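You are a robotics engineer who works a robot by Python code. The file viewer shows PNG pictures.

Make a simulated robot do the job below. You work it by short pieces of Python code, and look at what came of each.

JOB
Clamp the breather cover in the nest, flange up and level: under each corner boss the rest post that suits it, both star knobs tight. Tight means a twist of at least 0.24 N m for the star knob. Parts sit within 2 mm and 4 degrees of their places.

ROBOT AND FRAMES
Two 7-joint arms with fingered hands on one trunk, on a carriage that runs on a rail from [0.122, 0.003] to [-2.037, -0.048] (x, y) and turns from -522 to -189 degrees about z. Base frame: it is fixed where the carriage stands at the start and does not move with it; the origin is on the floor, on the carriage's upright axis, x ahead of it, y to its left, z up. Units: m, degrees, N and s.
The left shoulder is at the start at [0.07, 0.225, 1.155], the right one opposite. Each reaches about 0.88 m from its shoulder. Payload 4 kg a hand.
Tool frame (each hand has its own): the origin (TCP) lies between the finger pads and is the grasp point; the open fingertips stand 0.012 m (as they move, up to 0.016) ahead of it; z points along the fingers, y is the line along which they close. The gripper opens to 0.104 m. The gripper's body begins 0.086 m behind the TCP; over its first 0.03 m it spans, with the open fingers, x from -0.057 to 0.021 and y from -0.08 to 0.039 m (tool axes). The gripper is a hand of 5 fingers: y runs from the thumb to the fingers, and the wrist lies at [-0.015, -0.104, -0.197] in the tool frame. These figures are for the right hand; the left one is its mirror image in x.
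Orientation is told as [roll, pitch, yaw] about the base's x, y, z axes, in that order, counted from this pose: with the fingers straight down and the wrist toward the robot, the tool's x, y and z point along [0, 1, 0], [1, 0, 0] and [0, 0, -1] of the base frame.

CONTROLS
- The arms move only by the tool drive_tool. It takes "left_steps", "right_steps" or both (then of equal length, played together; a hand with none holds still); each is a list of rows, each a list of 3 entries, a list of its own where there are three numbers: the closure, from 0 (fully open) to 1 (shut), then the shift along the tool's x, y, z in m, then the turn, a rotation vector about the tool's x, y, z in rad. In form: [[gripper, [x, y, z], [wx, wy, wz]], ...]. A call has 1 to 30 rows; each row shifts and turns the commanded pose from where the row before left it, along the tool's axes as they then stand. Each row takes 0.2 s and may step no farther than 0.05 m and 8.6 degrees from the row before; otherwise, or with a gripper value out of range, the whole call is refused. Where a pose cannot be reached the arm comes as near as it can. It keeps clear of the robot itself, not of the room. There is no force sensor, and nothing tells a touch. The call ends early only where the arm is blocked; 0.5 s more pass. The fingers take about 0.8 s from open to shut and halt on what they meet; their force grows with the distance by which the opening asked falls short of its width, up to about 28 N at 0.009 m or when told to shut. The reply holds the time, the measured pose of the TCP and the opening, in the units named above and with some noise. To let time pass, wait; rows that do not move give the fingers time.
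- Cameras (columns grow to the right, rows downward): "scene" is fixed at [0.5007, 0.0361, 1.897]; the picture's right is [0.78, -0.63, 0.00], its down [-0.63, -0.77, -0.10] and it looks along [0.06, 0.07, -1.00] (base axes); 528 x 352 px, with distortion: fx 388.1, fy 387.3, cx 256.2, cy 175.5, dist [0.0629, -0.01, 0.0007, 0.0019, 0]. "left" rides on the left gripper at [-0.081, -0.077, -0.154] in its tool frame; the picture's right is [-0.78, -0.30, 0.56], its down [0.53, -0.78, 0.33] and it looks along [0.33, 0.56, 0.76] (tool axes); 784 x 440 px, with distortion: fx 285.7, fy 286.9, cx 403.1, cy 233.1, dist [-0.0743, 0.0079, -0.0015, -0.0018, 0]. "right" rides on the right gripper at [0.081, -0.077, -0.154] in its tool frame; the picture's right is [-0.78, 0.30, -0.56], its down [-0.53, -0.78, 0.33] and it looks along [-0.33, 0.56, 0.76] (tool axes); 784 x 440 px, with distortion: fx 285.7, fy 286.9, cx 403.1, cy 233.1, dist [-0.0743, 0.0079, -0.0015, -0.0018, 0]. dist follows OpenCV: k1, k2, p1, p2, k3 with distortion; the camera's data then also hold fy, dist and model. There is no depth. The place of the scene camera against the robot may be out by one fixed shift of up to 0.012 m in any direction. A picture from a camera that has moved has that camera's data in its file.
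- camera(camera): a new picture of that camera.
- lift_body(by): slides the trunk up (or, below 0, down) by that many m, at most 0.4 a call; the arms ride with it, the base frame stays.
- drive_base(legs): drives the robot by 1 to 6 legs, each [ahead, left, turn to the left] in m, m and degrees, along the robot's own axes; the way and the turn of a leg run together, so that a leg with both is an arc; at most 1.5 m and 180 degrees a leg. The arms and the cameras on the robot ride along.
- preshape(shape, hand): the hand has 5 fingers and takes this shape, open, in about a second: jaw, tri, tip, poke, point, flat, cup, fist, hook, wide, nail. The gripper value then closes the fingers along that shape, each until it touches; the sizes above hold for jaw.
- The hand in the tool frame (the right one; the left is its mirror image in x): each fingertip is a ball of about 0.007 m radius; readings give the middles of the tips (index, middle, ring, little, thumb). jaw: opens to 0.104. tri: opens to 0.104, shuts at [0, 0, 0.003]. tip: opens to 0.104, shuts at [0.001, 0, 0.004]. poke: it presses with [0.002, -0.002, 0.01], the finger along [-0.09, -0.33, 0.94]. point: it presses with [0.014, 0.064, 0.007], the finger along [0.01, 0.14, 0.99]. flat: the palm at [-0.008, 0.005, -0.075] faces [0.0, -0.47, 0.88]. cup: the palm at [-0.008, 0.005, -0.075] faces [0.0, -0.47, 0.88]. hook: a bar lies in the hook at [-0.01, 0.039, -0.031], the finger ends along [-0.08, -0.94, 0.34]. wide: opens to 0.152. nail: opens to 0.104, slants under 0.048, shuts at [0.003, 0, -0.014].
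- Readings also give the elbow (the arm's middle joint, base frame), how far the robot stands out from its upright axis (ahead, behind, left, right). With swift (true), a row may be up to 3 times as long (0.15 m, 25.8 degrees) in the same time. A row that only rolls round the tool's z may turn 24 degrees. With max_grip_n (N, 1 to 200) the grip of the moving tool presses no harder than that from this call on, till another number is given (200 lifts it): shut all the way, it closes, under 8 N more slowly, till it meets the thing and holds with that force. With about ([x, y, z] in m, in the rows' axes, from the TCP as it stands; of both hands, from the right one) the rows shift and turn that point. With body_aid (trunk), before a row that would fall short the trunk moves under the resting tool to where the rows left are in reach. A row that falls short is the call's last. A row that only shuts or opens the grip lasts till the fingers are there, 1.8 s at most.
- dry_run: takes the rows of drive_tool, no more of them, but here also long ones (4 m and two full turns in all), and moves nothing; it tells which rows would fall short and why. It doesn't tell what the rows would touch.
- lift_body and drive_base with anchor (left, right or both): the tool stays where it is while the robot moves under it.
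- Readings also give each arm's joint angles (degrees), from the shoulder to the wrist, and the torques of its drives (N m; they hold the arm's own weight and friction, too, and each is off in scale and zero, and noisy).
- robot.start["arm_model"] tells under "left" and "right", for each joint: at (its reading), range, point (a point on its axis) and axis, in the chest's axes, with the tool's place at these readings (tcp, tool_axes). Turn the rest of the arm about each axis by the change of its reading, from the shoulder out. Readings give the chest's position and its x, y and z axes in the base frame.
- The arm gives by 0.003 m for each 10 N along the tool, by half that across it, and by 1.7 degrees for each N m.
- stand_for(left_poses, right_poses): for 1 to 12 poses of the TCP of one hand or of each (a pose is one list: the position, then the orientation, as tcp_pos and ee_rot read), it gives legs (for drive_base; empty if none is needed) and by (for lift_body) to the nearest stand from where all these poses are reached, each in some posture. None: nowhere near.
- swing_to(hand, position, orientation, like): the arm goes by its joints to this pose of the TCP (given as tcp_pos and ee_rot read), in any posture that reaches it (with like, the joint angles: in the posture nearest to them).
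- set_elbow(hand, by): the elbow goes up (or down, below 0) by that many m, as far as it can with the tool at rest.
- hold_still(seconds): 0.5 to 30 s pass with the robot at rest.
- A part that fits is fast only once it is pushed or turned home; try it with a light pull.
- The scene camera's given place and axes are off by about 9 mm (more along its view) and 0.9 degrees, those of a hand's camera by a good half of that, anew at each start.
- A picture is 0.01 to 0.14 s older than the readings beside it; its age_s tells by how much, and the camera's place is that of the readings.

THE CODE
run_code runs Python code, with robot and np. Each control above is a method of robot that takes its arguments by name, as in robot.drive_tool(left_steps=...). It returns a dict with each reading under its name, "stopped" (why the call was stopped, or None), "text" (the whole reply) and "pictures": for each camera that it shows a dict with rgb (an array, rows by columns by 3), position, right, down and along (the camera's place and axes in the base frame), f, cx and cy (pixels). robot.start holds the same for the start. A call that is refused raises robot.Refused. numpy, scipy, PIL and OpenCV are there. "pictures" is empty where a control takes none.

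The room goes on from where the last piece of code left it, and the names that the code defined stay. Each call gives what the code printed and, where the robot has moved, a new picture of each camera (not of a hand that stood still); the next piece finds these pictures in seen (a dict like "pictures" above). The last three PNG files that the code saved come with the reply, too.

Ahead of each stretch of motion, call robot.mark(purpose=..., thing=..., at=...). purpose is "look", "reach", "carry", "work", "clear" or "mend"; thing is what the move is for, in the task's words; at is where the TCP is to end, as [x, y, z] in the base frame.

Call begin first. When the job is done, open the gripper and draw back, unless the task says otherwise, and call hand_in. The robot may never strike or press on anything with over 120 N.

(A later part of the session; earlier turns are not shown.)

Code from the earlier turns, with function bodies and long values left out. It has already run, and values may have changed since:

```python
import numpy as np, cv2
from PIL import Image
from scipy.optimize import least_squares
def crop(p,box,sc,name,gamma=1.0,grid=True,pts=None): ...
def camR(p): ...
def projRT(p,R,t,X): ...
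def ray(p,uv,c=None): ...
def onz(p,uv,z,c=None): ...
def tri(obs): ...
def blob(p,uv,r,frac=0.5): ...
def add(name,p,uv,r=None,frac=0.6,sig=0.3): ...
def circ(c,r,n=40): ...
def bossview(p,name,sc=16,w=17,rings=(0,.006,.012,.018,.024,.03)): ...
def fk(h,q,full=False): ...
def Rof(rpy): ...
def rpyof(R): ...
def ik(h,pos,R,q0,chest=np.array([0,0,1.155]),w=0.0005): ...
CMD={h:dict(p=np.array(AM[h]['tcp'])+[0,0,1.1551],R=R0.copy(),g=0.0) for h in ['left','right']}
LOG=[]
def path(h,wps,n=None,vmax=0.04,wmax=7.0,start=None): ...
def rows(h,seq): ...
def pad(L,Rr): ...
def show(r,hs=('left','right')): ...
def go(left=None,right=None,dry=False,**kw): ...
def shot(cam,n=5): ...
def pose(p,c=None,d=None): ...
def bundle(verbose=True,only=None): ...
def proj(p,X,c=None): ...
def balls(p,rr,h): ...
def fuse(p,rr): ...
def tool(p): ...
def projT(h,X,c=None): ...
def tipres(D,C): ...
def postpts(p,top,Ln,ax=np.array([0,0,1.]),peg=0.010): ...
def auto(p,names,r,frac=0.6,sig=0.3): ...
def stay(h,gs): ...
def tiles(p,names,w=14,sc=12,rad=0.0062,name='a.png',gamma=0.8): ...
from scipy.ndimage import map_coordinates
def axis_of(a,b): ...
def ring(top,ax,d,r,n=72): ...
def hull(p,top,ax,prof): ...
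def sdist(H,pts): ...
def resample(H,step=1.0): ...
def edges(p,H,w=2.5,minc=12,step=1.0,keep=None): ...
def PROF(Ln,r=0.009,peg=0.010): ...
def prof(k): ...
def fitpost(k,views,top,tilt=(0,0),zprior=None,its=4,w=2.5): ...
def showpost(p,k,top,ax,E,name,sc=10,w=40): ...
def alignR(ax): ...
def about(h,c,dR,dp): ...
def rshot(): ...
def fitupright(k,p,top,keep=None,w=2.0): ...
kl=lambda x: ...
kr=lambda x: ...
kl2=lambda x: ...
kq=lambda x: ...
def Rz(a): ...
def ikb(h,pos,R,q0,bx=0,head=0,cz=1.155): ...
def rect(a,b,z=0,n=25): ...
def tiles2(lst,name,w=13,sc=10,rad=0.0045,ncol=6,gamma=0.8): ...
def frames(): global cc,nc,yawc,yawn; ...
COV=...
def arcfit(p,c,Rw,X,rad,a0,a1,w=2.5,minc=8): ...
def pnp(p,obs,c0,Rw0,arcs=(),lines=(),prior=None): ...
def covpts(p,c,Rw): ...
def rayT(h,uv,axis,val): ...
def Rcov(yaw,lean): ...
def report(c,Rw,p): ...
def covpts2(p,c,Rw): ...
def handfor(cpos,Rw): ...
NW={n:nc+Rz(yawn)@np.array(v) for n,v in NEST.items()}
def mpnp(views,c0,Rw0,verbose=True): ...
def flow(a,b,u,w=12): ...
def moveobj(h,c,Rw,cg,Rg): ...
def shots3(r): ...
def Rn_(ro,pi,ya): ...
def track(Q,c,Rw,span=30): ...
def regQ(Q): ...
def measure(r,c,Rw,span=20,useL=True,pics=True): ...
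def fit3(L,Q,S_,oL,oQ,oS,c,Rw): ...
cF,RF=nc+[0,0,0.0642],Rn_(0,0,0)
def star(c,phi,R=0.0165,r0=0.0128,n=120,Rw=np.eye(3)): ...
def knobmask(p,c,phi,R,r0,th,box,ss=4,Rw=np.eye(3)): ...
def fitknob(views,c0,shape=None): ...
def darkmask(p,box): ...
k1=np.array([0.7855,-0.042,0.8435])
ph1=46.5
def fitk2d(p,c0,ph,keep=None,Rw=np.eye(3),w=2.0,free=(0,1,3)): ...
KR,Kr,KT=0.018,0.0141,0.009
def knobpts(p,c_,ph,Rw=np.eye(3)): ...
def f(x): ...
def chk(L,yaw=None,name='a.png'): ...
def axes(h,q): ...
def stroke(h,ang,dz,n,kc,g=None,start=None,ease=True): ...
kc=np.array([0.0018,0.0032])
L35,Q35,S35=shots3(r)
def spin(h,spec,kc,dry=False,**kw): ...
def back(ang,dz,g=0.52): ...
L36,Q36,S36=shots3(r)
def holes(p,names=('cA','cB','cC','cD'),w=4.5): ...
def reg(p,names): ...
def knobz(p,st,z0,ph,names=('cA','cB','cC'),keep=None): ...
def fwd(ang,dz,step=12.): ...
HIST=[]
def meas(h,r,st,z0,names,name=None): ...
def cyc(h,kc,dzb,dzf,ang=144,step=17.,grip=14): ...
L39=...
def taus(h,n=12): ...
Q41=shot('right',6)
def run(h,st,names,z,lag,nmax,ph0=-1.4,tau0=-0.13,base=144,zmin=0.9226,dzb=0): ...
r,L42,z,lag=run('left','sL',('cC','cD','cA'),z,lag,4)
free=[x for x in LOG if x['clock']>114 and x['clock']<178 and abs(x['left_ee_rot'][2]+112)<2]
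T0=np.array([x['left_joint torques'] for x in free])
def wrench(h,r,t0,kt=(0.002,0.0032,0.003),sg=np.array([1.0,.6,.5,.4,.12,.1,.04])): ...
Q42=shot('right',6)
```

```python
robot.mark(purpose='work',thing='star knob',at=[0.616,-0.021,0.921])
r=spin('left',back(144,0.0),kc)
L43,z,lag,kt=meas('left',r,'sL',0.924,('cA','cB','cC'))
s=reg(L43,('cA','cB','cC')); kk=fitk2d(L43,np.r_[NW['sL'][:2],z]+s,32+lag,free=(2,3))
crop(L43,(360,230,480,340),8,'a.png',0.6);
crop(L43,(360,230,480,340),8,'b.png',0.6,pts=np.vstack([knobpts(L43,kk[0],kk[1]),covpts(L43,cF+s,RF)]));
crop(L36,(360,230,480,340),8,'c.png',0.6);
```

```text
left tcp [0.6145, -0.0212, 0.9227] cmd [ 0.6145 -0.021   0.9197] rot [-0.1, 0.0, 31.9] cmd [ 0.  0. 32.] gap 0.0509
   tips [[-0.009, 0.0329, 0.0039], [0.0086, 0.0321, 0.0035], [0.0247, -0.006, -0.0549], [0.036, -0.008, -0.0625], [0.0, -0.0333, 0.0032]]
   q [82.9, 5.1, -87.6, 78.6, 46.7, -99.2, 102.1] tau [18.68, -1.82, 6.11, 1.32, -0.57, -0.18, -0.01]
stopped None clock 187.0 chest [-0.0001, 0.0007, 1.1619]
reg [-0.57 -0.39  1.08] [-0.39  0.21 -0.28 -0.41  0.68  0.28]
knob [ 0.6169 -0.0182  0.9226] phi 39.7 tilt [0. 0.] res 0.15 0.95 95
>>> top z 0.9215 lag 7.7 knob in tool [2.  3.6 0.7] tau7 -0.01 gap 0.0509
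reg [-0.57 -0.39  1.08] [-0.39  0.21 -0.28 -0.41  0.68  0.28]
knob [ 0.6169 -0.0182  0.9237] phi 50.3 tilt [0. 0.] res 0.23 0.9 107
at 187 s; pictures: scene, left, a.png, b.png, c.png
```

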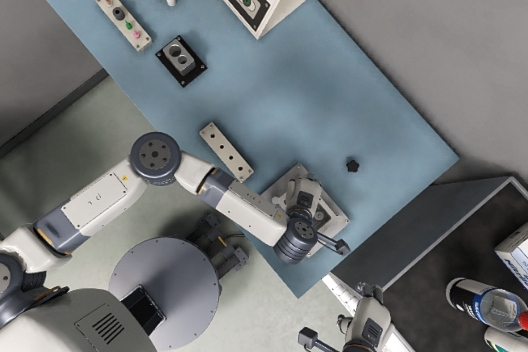

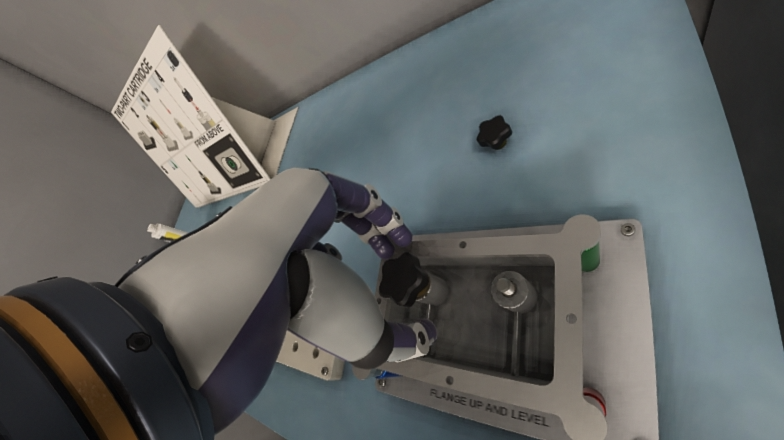

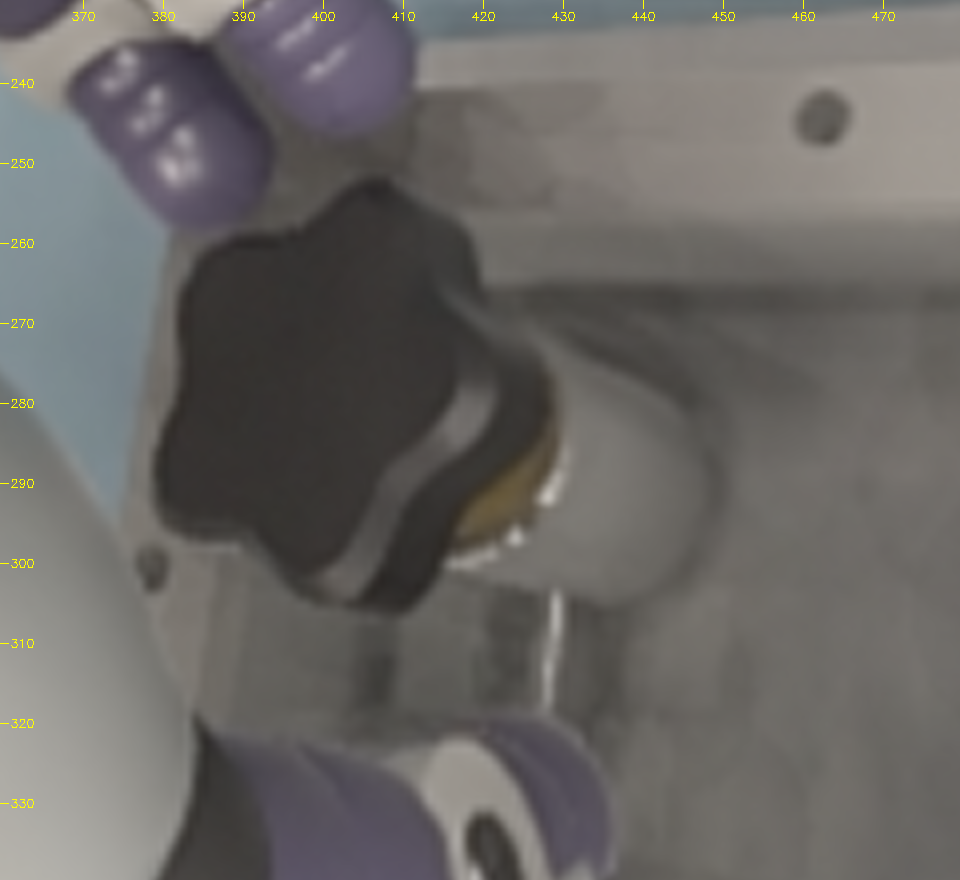

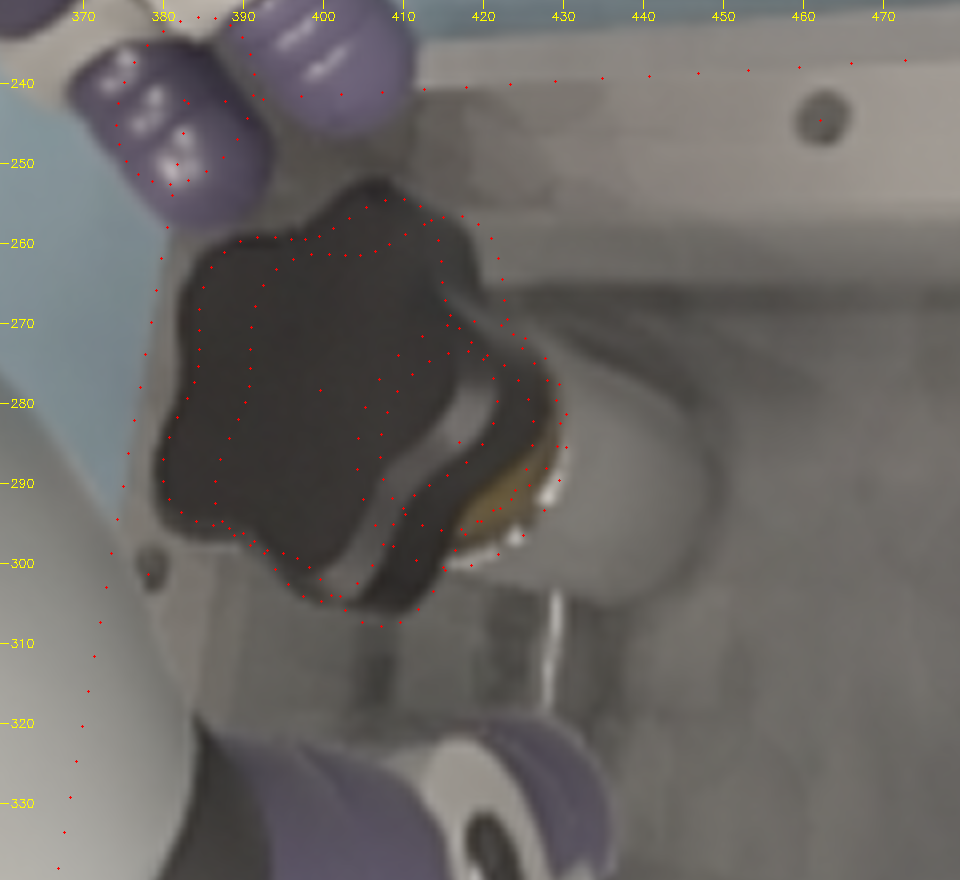

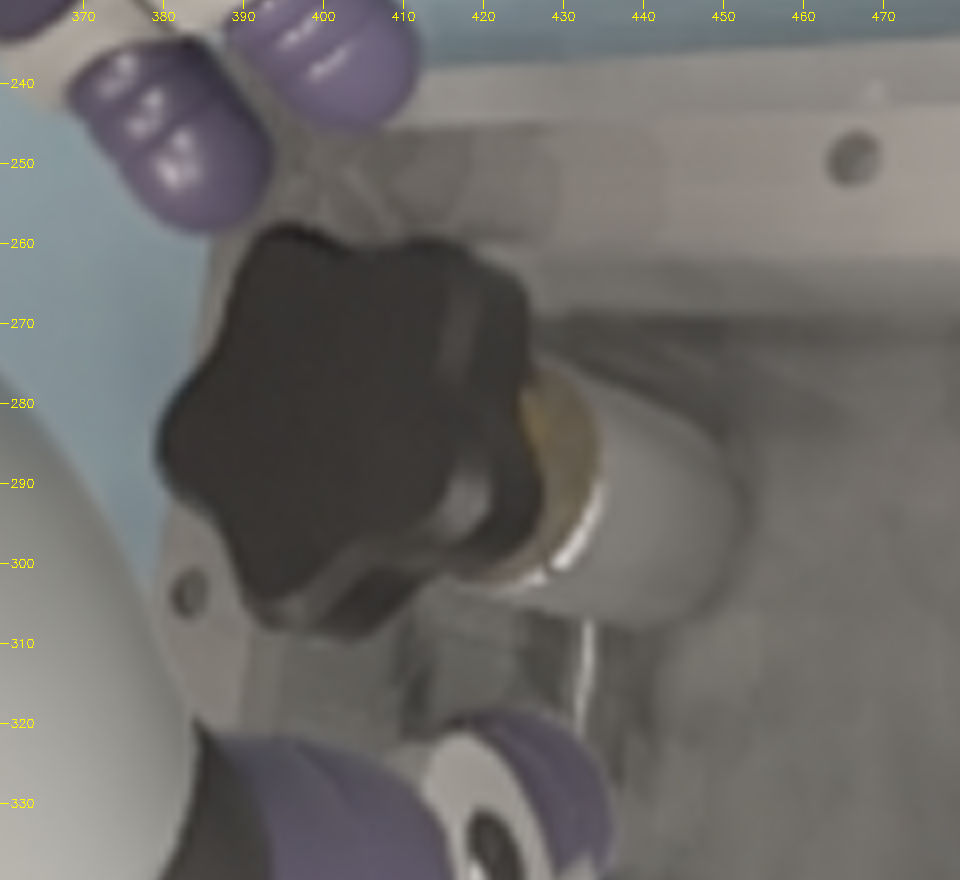

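```python
def knobfit(L,st,z0,names,ph=None):
    s=reg(L,names); c0=np.r_[NW[st][:2],z0]+s
    g=cv2.GaussianBlur(L['rgb'].astype(float).max(2),(0,0),0.6)
    if ph is None:
        sc=[]
        for a in range(0,72,2):
            a_=np.radians(a+72*np.arange(5)); 
            lob=proj(L,c0+np.c_[.0165*np.cos(a_),.0165*np.sin(a_),-.001*np.ones(5)]); hol=proj(L,c0+np.c_[.0165*np.cos(a_+np.radians(36)),.0165*np.sin(a_+np.radians(36)),-.001*np.ones(5)])
            sc.append(map_coordinates(g,hol.T[::-1],order=1).sum()-map_coordinates(g,lob.T[::-1],order=1).sum())
        ph=2*int(np.argmax(sc)); print('coarse',ph)
    for i in range(2):
        kk=fitk2d(L,c0,ph,free=(2,3)); c0=kk[0]; ph=kk[1]
    print('>>> top z %.4f phi %.1f'%(c0[2]-s[2],ph)); return c0,ph,s
c43,ph43,s=knobfit(L43,'sL',0.9238,('cA','cB','cC'))
crop(L43,(360,230,480,340),8,'b.png',0.6,pts=np.vstack([knobpts(L43,c43,ph43),covpts(L43,cF+s,RF)]));
kk=fitk2d(L43,c43,ph43,free=(0,1,2,3)); print(kk[0]-s-NW['sL'])
```

```text
reg [-0.57 -0.39  1.08] [-0.39  0.21 -0.28 -0.41  0.68  0.28]
coarse 44
knob [ 0.6169 -0.0182  0.9257] phi 56.4 tilt [0. 0.] res 0.03 0.27 152
knob [ 0.6169 -0.0182  0.9257] phi 56.4 tilt [0. 0.] res 0.02 0.27 153
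>>> top z 0.9246 phi 56.4
knob [ 0.6169 -0.0192  0.9269] phi 56.7 tilt [0. 0.] res -0.13 0.18 155
[-0.00007922 -0.00099975  0.0121381 ]
at 187 s; pictures: b.png
```

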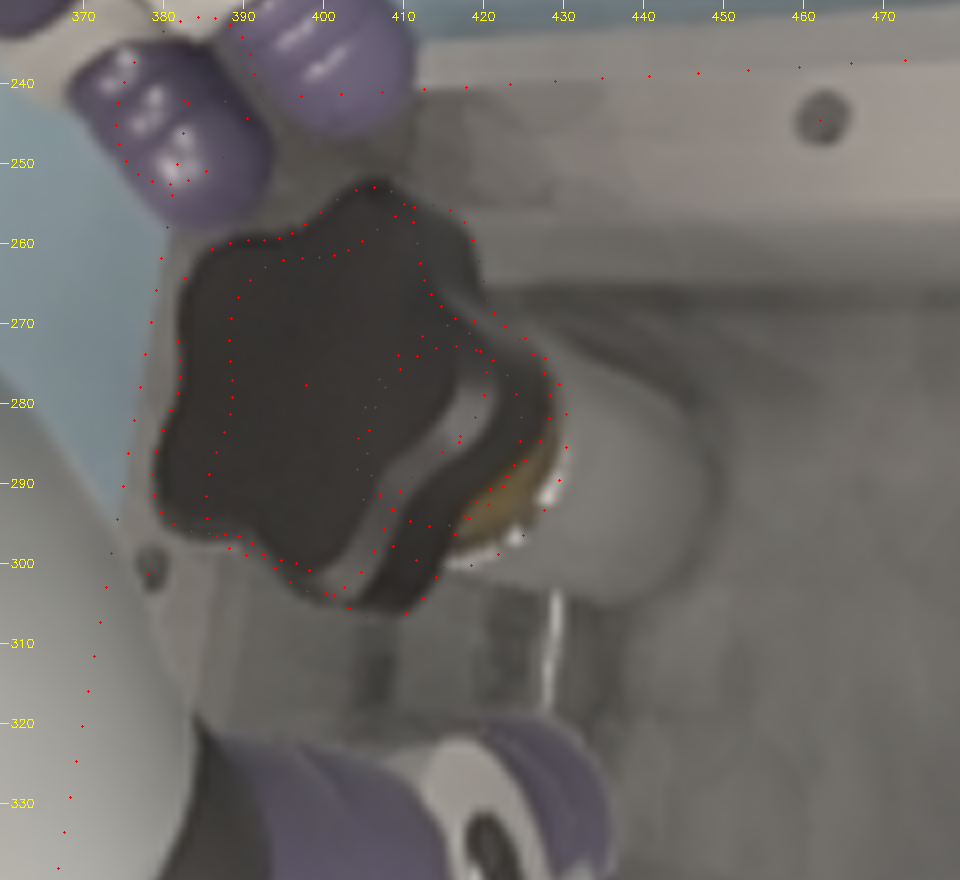

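```python
ob={'cC':(431.8,207.0),'cD':(456.2,308.2)}
def f(x): return np.r_[np.concatenate([proj(L42,cF+x+RF@np.array(COV[n]))[0]-u for n,u in ob.items()]),x/0.001*0.3]
o=least_squares(f,np.zeros(3),x_scale=1e-3); s42=o.x; print(s42,o.fun)
c42=np.r_[NW['sL'][:2],0.9243]+s42; t,Rt=tool(L42); print(Rt.T@(c42-t))
ims=[]
for ph in (-112+6,-112+24,-112+42,-112+60):
    ims.append(crop(L42,(360,240,450,325),5.5,None,0.5,pts=proj(L42,star(c42,ph,KR-.0009,Kr-.0009,60))))
Image.fromarray(np.vstack([np.hstack(ims[:2]),np.hstack(ims[2:])])).save('a.png')
crop(L42,(360,240,450,325),10,'b.png',0.45);
crop(L39,(360,240,450,325),10,'c.png',0.45);
```

```text
[-0.0002616  -0.00097881  0.00083241] [-0.52526357  0.21943704  0.48381848 -0.12228478 -0.07847937 -0.29364283  0.24972254]
[ 0.006653   -0.00058048 -0.00450624]
at 187 s; pictures: a.png, b.png, c.png
```

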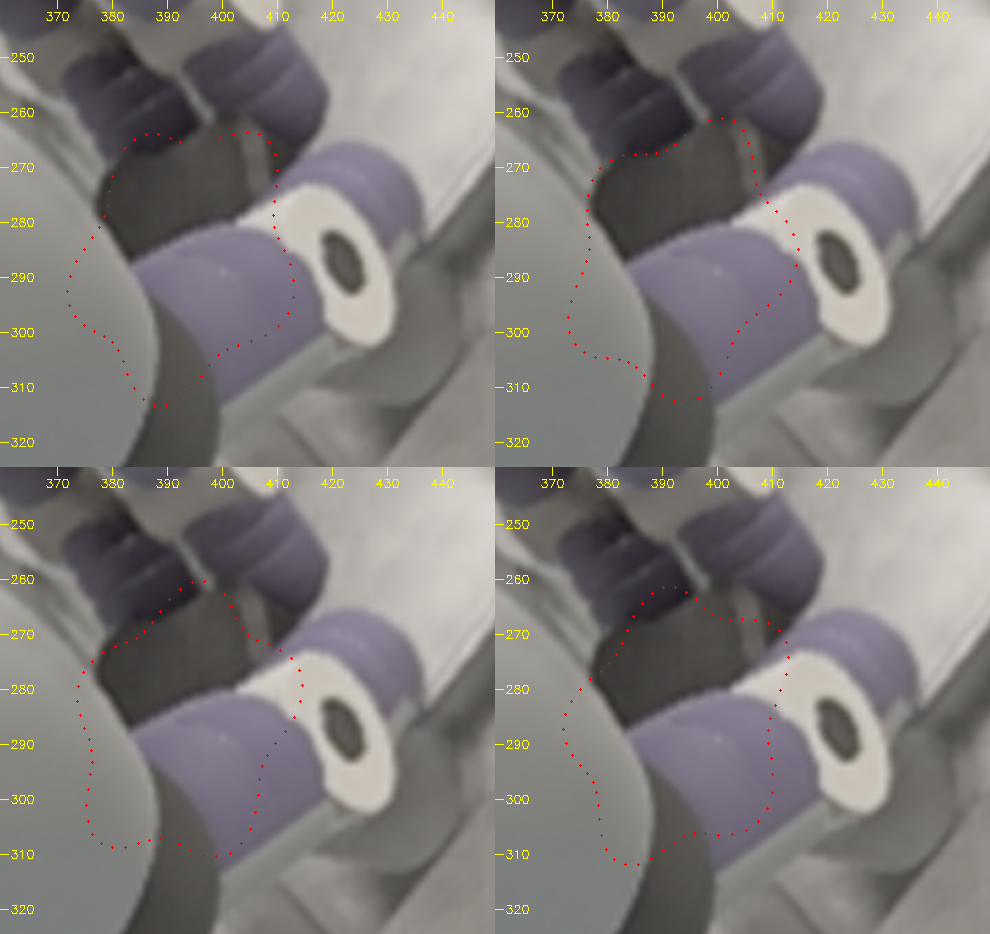

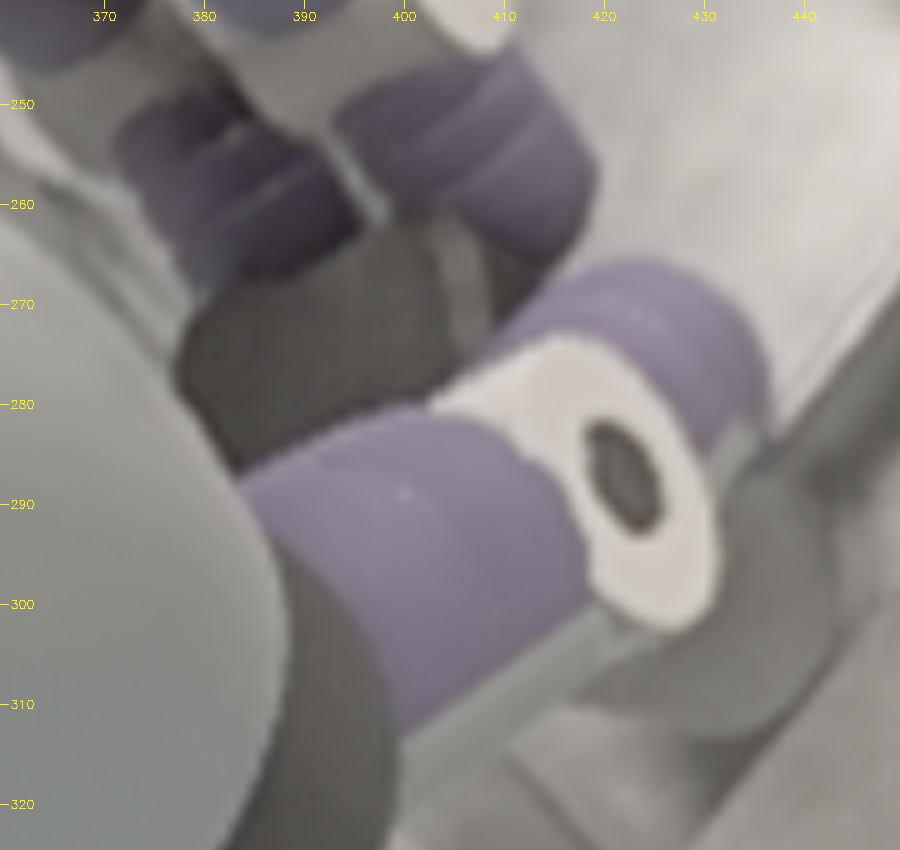

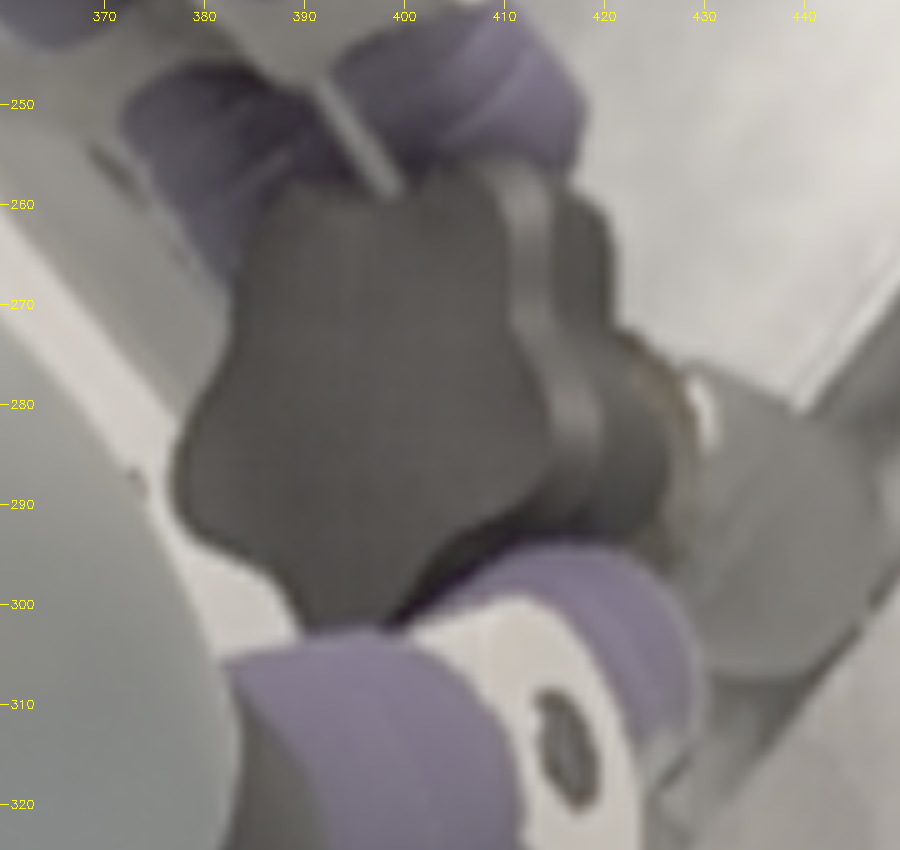

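```python
robot.mark(purpose='work',thing='star knob',at=[0.617,-0.021,0.922])
r=spin('left',[(0.52,0,8),(0.55,0,10),(0.58,0,7.5),(1,0,0)],kc,max_grip_n=200)
rb=r; tb=np.array(r['left_joint torques'])
def look(h,r,st,names,ph,name='a.png',z=0.9243):
    L=fuse(shot(h,6),r); t,Rt=tool(L); yw=rpyof(Rt)[2]; s=reg(L,names)
    c0=np.r_[NW[st][:2],z]+s
    for i in range(2):
        kk=fitk2d(L,c0,ph,free=(2,3)); ph=kk[1]
    print('>>> yaw %.1f phi %.1f top %.4f in tool'%(yw,ph,kk[0][2]-s[2]),(Rt.T@(kk[0]-t)*1000).round(1))
    if name: crop(L,(350,220,490,350) if h=='left' else (316,220,456,350),7,name,0.6,pts=proj(L,star(kk[0],ph,KR-.0009,Kr-.0009,60)))
    return L,ph
L44,ph=look('left',r,'sL',('cA','cB','cC'),56.4,'a.png')
r=spin('left',[(1,0,-4),(1,0,-4),(1,0,-4)],kc)
wrench('left',r,tb)
L45,ph=look('left',r,'sL',('cA','cB','cC'),ph-5,'b.png')
```

```text
left tcp [0.6187, -0.0204, 0.9214] cmd [ 0.6161 -0.0215  0.9197] rot [0.1, -0.1, 57.7] cmd [ 0.   0.  57.5] gap 0.0242
   tips [[-0.0091, 0.0179, 0.0033], [0.0085, 0.02, 0.0042], [0.0252, -0.0076, -0.0595], [0.0346, -0.008, -0.0664], [0.0, -0.0189, 0.003]]
   q [83.8, -3.5, -88.7, 63.5, 52.1, -109.0, 119.5] tau [18.44, -1.6, 5.73, 2.0, -0.52, -0.27, 0.06]
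stopped None clock 189.4 chest [-0.0004, -0.0002, 1.164]
reg [0.17 1.34 0.56] [-0.6   0.22  0.44 -0.65  0.15  0.71]
knob [ 0.6177 -0.0164  0.9248] phi 56.9 tilt [0. 0.] res 0.27 0.56 137
knob [ 0.6177 -0.0164  0.9248] phi 56.9 tilt [0. 0.] res 0.26 0.56 138
>>> yaw 57.6 phi 56.9 top 0.9242 in tool [ 2.8  1.8 -2.9]
left tcp [0.6164, -0.0211, 0.9209] cmd [ 0.6153 -0.0214  0.9197] rot [0.4, -0.2, 45.7] cmd [ 0.   0.  45.5] gap 0.0225
   tips [[-0.0086, 0.0189, 0.0039], [0.0112, 0.0191, 0.0044], [0.0253, -0.0044, -0.0657], [0.0364, -0.005, -0.0713], [-0.0045, -0.0182, 0.0017]]
   q [84.2, 0.4, -89.7, 71.0, 50.4, -104.4, 112.2] tau [19.67, -2.45, 7.18, 2.22, -0.58, 0.38, -0.16]
stopped None clock 190.4 chest [0.0004, 0.0011, 1.1644]
F [-1.9 -0.8 -1.5] M [0.05 0.01 0.35] sd twist 0.07
reg [-0.89 -0.15  0.13] [-0.8   0.69  0.55 -1.03  0.09  0.53]
knob [ 0.6166 -0.0179  0.9248] phi 56.8 tilt [0. 0.] res 0.26 0.95 127
knob [ 0.6166 -0.0179  0.9248] phi 56.7 tilt [0. 0.] res 0.28 0.99 129
>>> yaw 45.7 phi 56.7 top 0.9247 in tool [ 2.   1.7 -2.9]
at 190 s; pictures: scene, left, a.png, b.png
```

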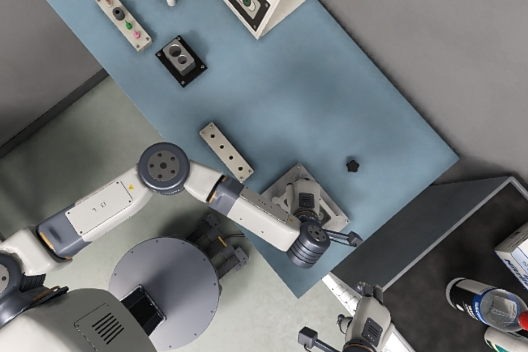

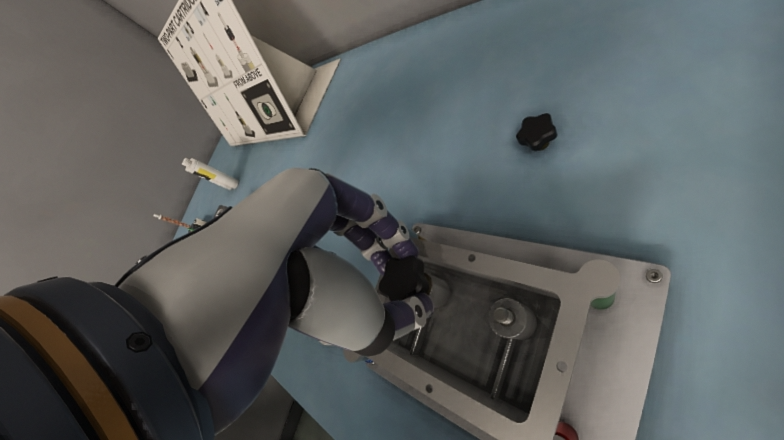

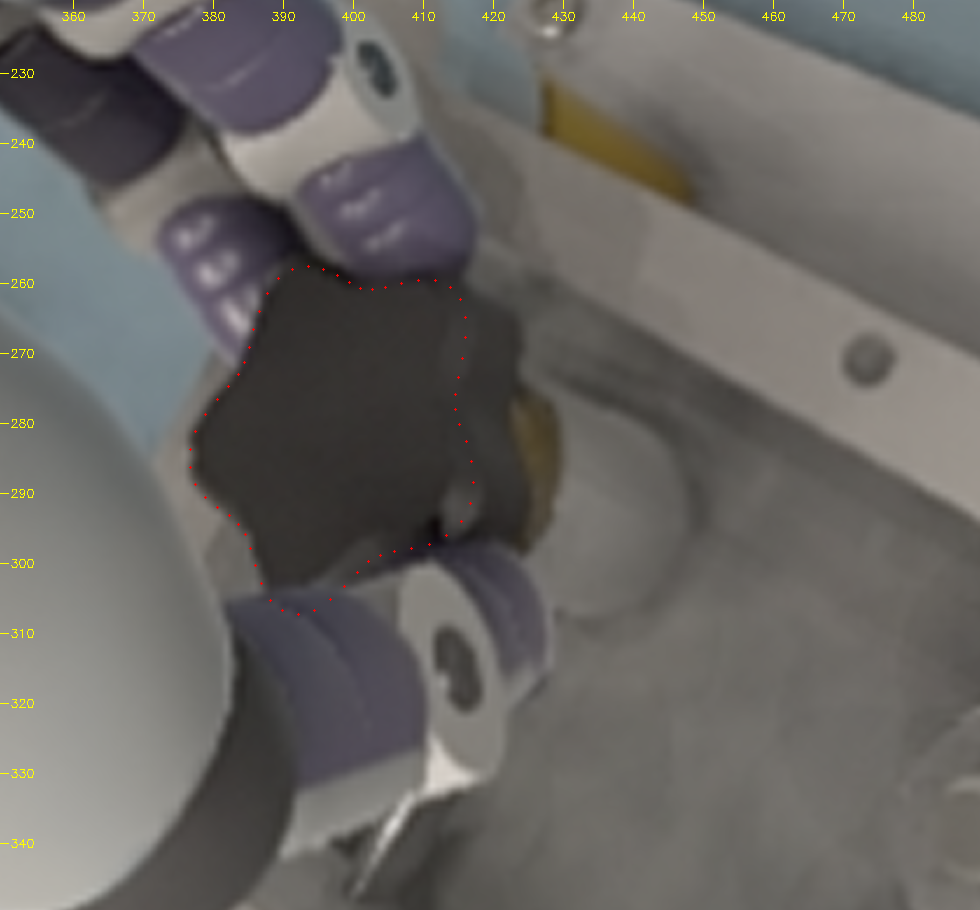

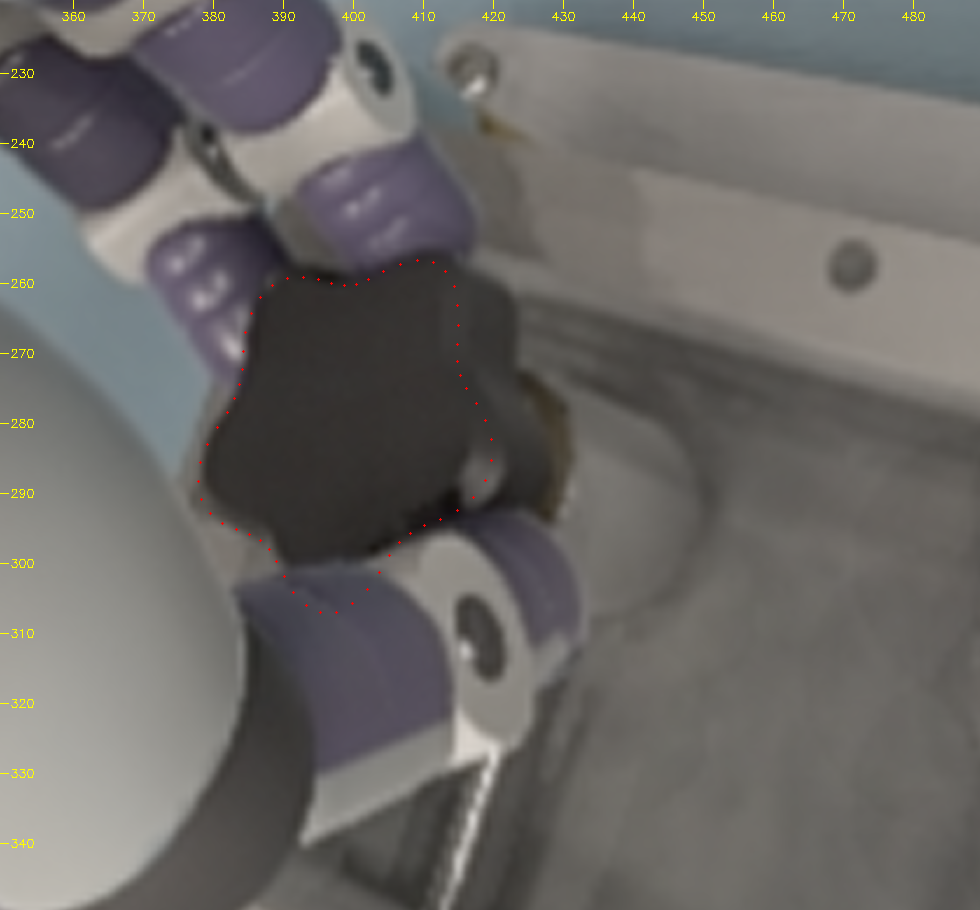

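```python
def avg(h,n=3):
    rs=[robot.hold_still(seconds=0.5) for i in range(n)]
    T=np.array([x[h+'_joint torques'] for x in rs]); print(T); print([x[h+'_ee_rot'] for x in rs],rs[-1][h+'_fingertips'])
    q=dict(rs[-1]); q[h+'_joint torques']=T.mean(0); return q
q=avg('left'); wrench('left',q,tb)
# unloaded wrist torques seen so far near this posture
for x in LOG[-22:]:
    if x['left_ee_rot'][2]>20: print(x['clock'],x['left_ee_rot'],x['left_joint torques'],x['left_finger_gap'])
r=spin('left',[(1,0,-4),(1,0,-4)],kc)
wrench('left',r,tb)
L46,ph=look('left',r,'sL',('cA','cB','cC'),ph-2,'b.png')
```

```text
[[19.67 -3.15  6.76  1.86 -0.54  0.23 -0.08]
 [19.7  -3.16  7.55  1.59 -0.54  0.23 -0.09]
 [19.5  -3.44  7.05  1.89 -0.51  0.3  -0.17]]
[[0.4, -0.3, 45.8], [0.4, -0.3, 45.8], [0.4, -0.3, 45.9]] [[-0.0073, 0.0193, 0.0031], [0.0102, 0.0192, 0.0033], [0.0256, -0.0037, -0.0662], [0.0364, -0.005, -0.0713], [-0.003, -0.0179, 0.0019]]
F [-1.6 -1.1 -1.7] M [0.04 0.03 0.26] sd twist 0.07
107.9 [0.0, -0.3, 32.1] [19.33, -0.49, 6.55, 1.67, -0.84, -0.09, 0.03] 0.0271
109.5 [0.0, -0.3, 32.1] [18.29, -1.97, 6.65, 1.43, -0.57, -0.09, -0.01] 0.0265
110.4 [0.0, -0.4, 32.1] [17.78, -2.42, 6.49, 1.72, -0.25, 0.06, 0.01] 0.0267
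118.0 [-0.1, 0.1, 32.2] [18.74, -1.97, 6.07, 1.96, -0.6, -0.19, -0.05] 0.0505
187.0 [-0.1, 0.0, 31.9] [18.68, -1.82, 6.11, 1.32, -0.57, -0.18, -0.01] 0.0509
189.4 [0.1, -0.1, 57.7] [18.44, -1.6, 5.73, 2.0, -0.52, -0.27, 0.06] 0.0242
190.4 [0.4, -0.2, 45.7] [19.67, -2.45, 7.18, 2.22, -0.58, 0.38, -0.16] 0.0225
left tcp [0.6165, -0.0206, 0.9214] cmd [ 0.6149 -0.0212  0.9197] rot [0.3, -0.2, 38.2] cmd [ 0.   0.  37.5] gap 0.0224
   tips [[-0.0073, 0.0193, 0.0031], [0.0101, 0.0191, 0.004], [0.0256, -0.0037, -0.0662], [0.0364, -0.005, -0.0713], [-0.002, -0.0179, 0.0022]]
   q [84.8, 2.8, -90.9, 75.1, 50.2, -100.5, 107.8] tau [18.17, -1.85, 6.97, 3.04, 0.06, 0.07, -0.33]
stopped None clock 192.7 chest [0.0008, 0.0012, 1.1649]
F [ 0.7 -2.3 -0.5] M [ 0.07 -0.01  0.44] sd twist 0.07
reg [-0.84 -0.63  1.59] [-0.22 -0.38 -0.69 -0.19  1.05  0.54]
knob [ 0.6167 -0.0184  0.926 ] phi 49.7 tilt [0. 0.] res -0.02 0.38 129
knob [ 0.6167 -0.0184  0.926 ] phi 49.6 tilt [0. 0.] res -0.01 0.4 129
>>> yaw 38.2 phi 49.6 top 0.9244 in tool [ 1.5  1.8 -4.2]
at 193 s; pictures: scene, left, b.png
```

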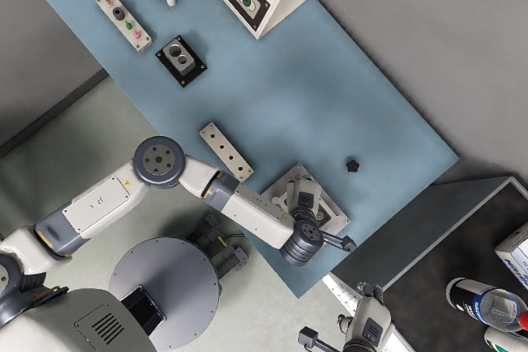

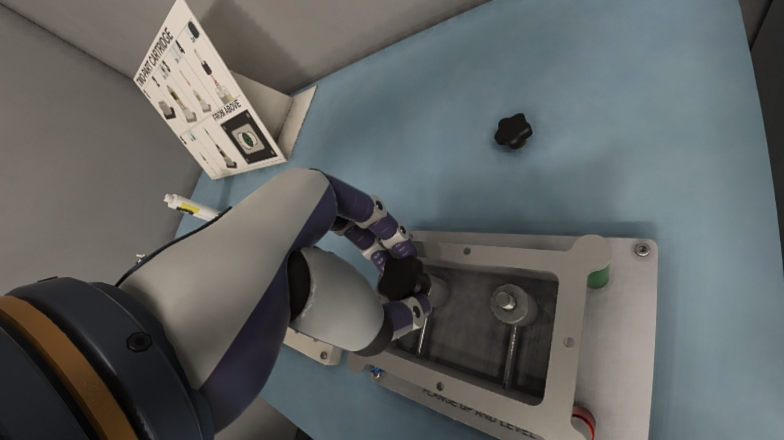

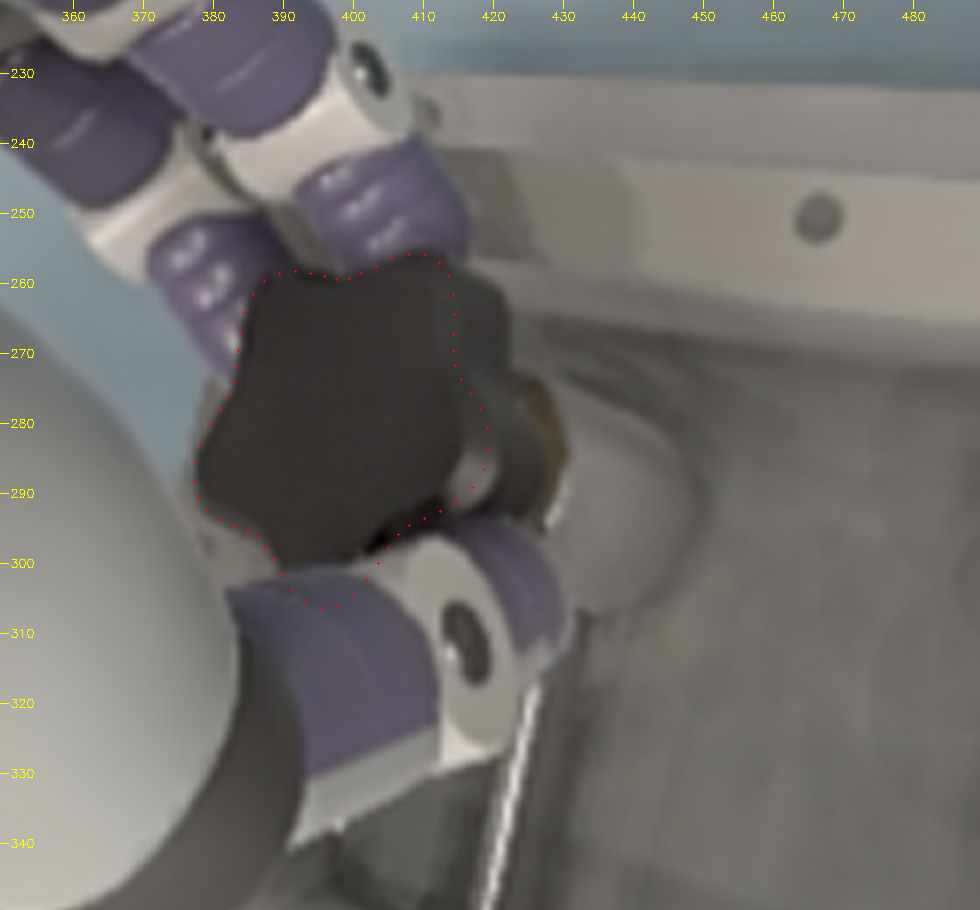

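```python
tb=np.array([18.5,-1.8,6.1,1.75,-0.55,-0.17,0.0])
r=spin('left',[(1,0,-5),(1,0,-5),(1,0,-5)],kc)
wrench('left',r,tb)
L47,ph=look('left',r,'sL',('cA','cB','cC'),ph-10,'b.png')
```

```text
left tcp [0.6162, -0.0207, 0.9214] cmd [ 0.614  -0.0207  0.9197] rot [0.2, 0.1, 23.1] cmd [ 0.   0.  22.5] gap 0.0224
   tips [[-0.0073, 0.0193, 0.0031], [0.0101, 0.0192, 0.0038], [0.0256, -0.0037, -0.0662], [0.0364, -0.005, -0.0713], [-0.002, -0.0179, 0.0022]]
   q [85.0, 7.8, -91.2, 81.9, 48.6, -92.5, 97.3] tau [18.06, -2.38, 6.65, 2.71, -0.17, 0.52, -0.4]
stopped None clock 193.8 chest [0.0007, 0.0011, 1.1649]
F [-1.1 -1.2  0.7] M [ 0.04 -0.02  0.54] sd twist 0.06
reg [0.23 0.36 1.69] [-0.41  0.32 -0.28 -0.2   0.78  0.03]
knob [ 0.6177 -0.0174  0.9259] phi 33.5 tilt [0. 0.] res 0.03 0.37 127
knob [ 0.6177 -0.0174  0.926 ] phi 33.5 tilt [0. 0.] res -0.01 0.37 125
>>> yaw 23.2 phi 33.5 top 0.9243 in tool [ 2.3  1.9 -3.6]
at 194 s; pictures: scene, left, b.png
```

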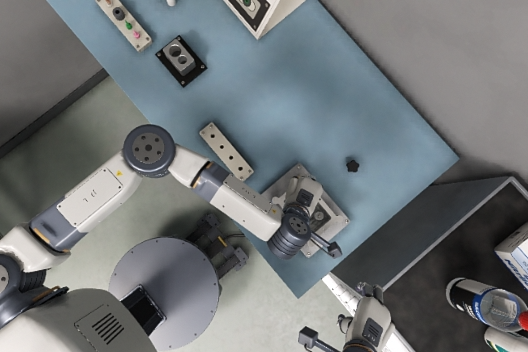

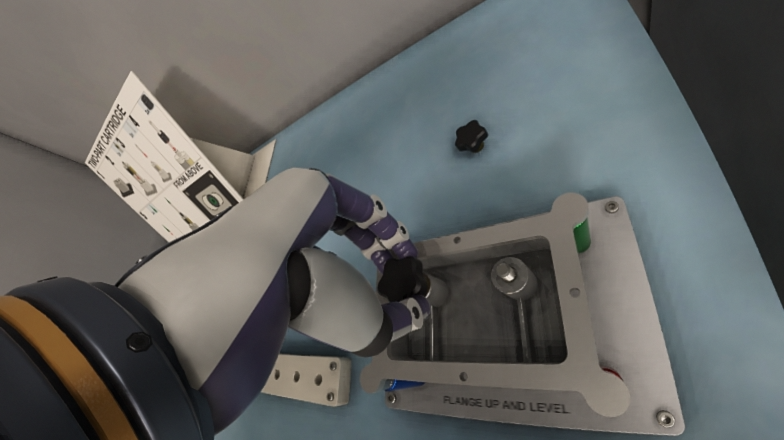

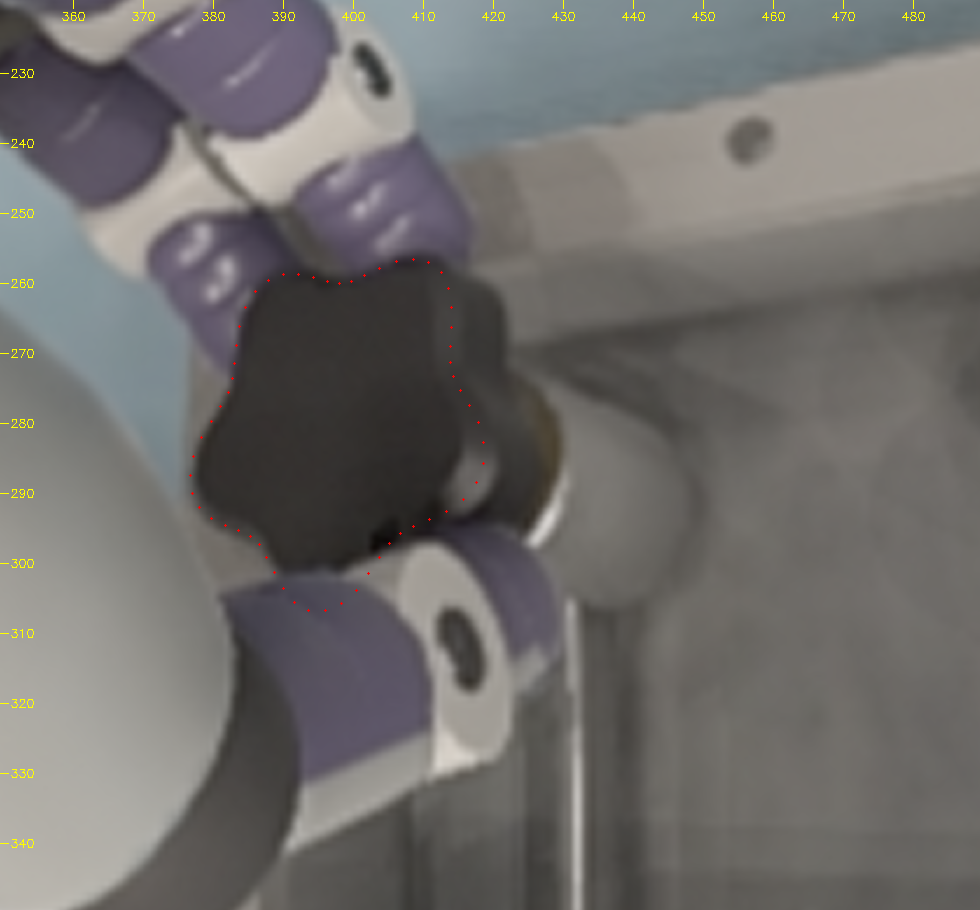

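```python
q=avg('left',2); wrench('left',q,tb)
r=spin('left',[(1,0,-5),(1,0,-5)],kc)
wrench('left',r,tb)
q=avg('left',2); wrench('left',q,tb)
L48,ph=look('left',q,'sL',('cA','cB','cC'),ph-8,'b.png')
```

```text
[[17.83 -2.28  7.27  3.07 -0.16  0.43 -0.37]
 [17.32 -2.54  7.13  2.72 -0.12  0.43 -0.39]]
[[0.1, 0.0, 23.0], [0.1, 0.0, 23.0]] [[-0.008, 0.0175, 0.0038], [0.0101, 0.0192, 0.0038], [0.0256, -0.0037, -0.0662], [0.0364, -0.005, -0.0713], [-0.0021, -0.0187, 0.002]]
F [-0.8 -1.8 -0.2] M [ 0.05 -0.03  0.5 ] sd twist 0.06
left tcp [0.616, -0.0209, 0.9215] cmd [ 0.6136 -0.0203  0.9197] rot [0.1, 0.0, 13.2] cmd [ 0.   0.  12.5] gap 0.0224
   tips [[-0.008, 0.0175, 0.0038], [0.0101, 0.0192, 0.0038], [0.0256, -0.0037, -0.0662], [0.0364, -0.005, -0.0713], [-0.0016, -0.0181, 0.0018]]
   q [86.1, 11.0, -92.2, 85.6, 49.3, -86.3, 90.1] tau [18.14, -1.78, 7.49, 2.83, -0.11, 0.42, -0.44]
stopped None clock 195.6 chest [0.0023, 0.0011, 1.1626]
F [-0.4 -1.9 -1. ] M [ 0.06 -0.05  0.59] sd twist 0.06
[[17.67 -1.43  7.61  2.88 -0.08  0.11 -0.49]
 [17.86 -1.83  7.5   2.41 -0.05  0.12 -0.49]]
[[0.0, 0.0, 13.2], [0.0, 0.0, 13.2]] [[-0.008, 0.0175, 0.0038], [0.0101, 0.0192, 0.0038], [0.0256, -0.0037, -0.0662], [0.0364, -0.005, -0.0713], [-0.0016, -0.0181, 0.0018]]
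F [ 0.9 -2.4 -1.5] M [ 0.07 -0.04  0.58] sd twist 0.06
reg [ 0.57 -0.37  0.63] [-0.27  0.11 -0.18  0.02  0.41 -0.01]
knob [ 0.6181 -0.0182  0.9249] phi 28.0 tilt [0. 0.] res 0.07 0.23 124
knob [ 0.6181 -0.0182  0.9248] phi 28.3 tilt [0. 0.] res 0.09 0.25 123
>>> yaw 13.2 phi 28.3 top 0.9242 in tool [ 2.4  2.  -3.5]
at 197 s; pictures: scene, left, b.png
```

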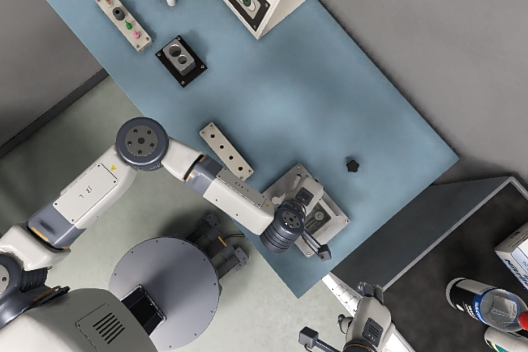

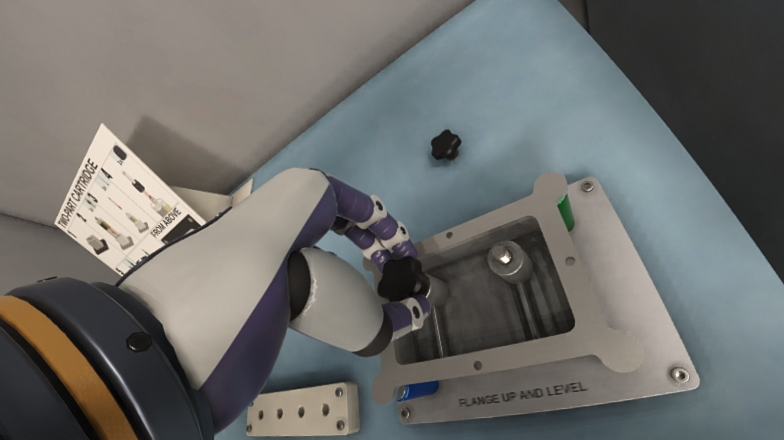

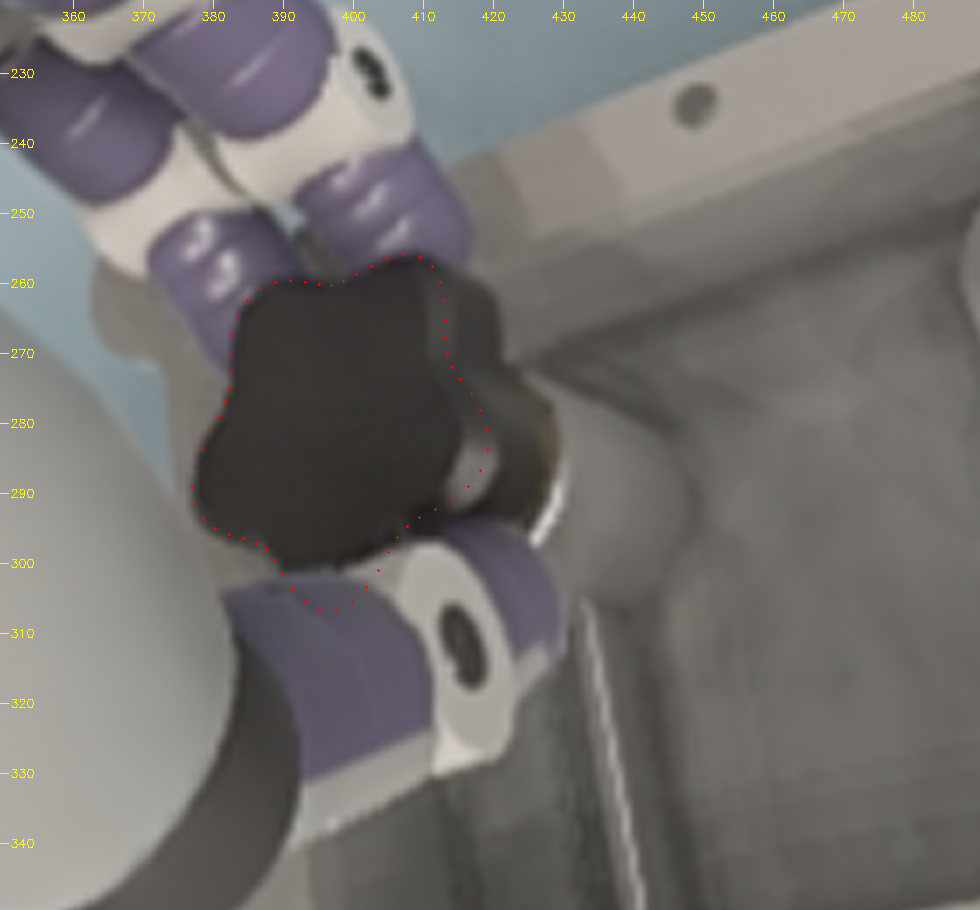

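```python
def intool(p,uv,x):
    t,Rt=tool(p); o,d=ray(p,uv); o=Rt.T@(o-t); d=Rt.T@d[0]; return o+d*(x-o[0])/d[0]
crop(L43,(330,160,450,370),4.5,'a.png',0.7);
print('index DIP',intool(L43,(397,216),-0.016).round(4),'thumb IP',intool(L43,(421,338),-0.009).round(4))
print('closed: index DIP',intool(L48,(402.5,230),-0.016).round(4),'thumb IP',intool(L48,(415.5,312),-0.011).round(4))
print(k1,ph1)
for L in (L43,L45,L46,L47,L48):
    s=reg(L,('cA','cB','cC')); kk=fitk2d(L,k1+s,ph1); print('   ',(kk[0]-s).round(4))
pl=CMD['left']['p']
sl=stay('left',[0.5])+path('left',[(pl+[0,0,0.04],None,0.5),((0.57,0.07,1.02),Rof([0,0,0]),0.45),((0.48,0.17,1.03),Rof([0,0,-12]),0.45)],start=dict(CMD['left'],g=0.5))
RK1=Rof([0,0,ph1+1.4])
sr=stay('right',[0.45]*5)+path('right',[((0.64,-0.15,1.02),Rof([0,0,30]),0.5),((0.7255,-0.0434,0.91),RK1,0.52)])
print(len(sl),len(sr))
go(left=sl,right=sr,dry=True);
```

```text
index DIP [-0.016   0.0402 -0.0094] thumb IP [-0.009  -0.0421 -0.0192]
closed: index DIP [-0.016   0.0281 -0.0091] thumb IP [-0.011  -0.0288 -0.0196]
[ 0.7855 -0.042   0.8435] 46.5
reg [-0.57 -0.39  1.08] [-0.39  0.21 -0.28 -0.41  0.68  0.28]
knob [ 0.7846 -0.0425  0.8446] phi 47.0 tilt [0. 0.] res 0.06 0.15 97
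    [ 0.7851 -0.0421  0.8435]
reg [-0.89 -0.15  0.13] [-0.8   0.69  0.55 -1.03  0.09  0.53]
knob [ 0.7854 -0.0426  0.8436] phi 46.9 tilt [0. 0.] res 0.11 0.19 111
    [ 0.7863 -0.0425  0.8435]
reg [-0.84 -0.63  1.59] [-0.22 -0.38 -0.69 -0.19  1.05  0.54]
knob [ 0.7838 -0.0427  0.8451] phi 46.9 tilt [0. 0.] res 0.01 0.15 105
    [ 0.7846 -0.0421  0.8435]
reg [0.23 0.36 1.69] [-0.41  0.32 -0.28 -0.2   0.78  0.03]
knob [ 0.7853 -0.0423  0.8452] phi 46.6 tilt [0. 0.] res 0.09 0.13 93
    [ 0.7851 -0.0426  0.8435]
reg [ 0.57 -0.37  0.63] [-0.27  0.11 -0.18  0.02  0.41 -0.01]
knob [ 0.7852 -0.0426  0.8441] phi 46.0 tilt [0. 0.] res 0.05 0.13 85
    [ 0.7846 -0.0422  0.8435]
12 17
every row is in reach
left fingertips at the last pose, as now bent (base frame): [[0.498, 0.158, 1.029], [0.503, 0.176, 1.029], [0.483, 0.195, 1.099], [0.485, 0.207, 1.104], [0.464, 0.172, 1.031]]
right fingertips at the last pose, as now bent (base frame): [[0.743, -0.008, 0.904], [0.756, -0.02, 0.904], [0.74, -0.063, 0.963], [0.748, -0.072, 0.97], [0.703, -0.068, 0.905]]
at 197 s; pictures: scene, a.png
```

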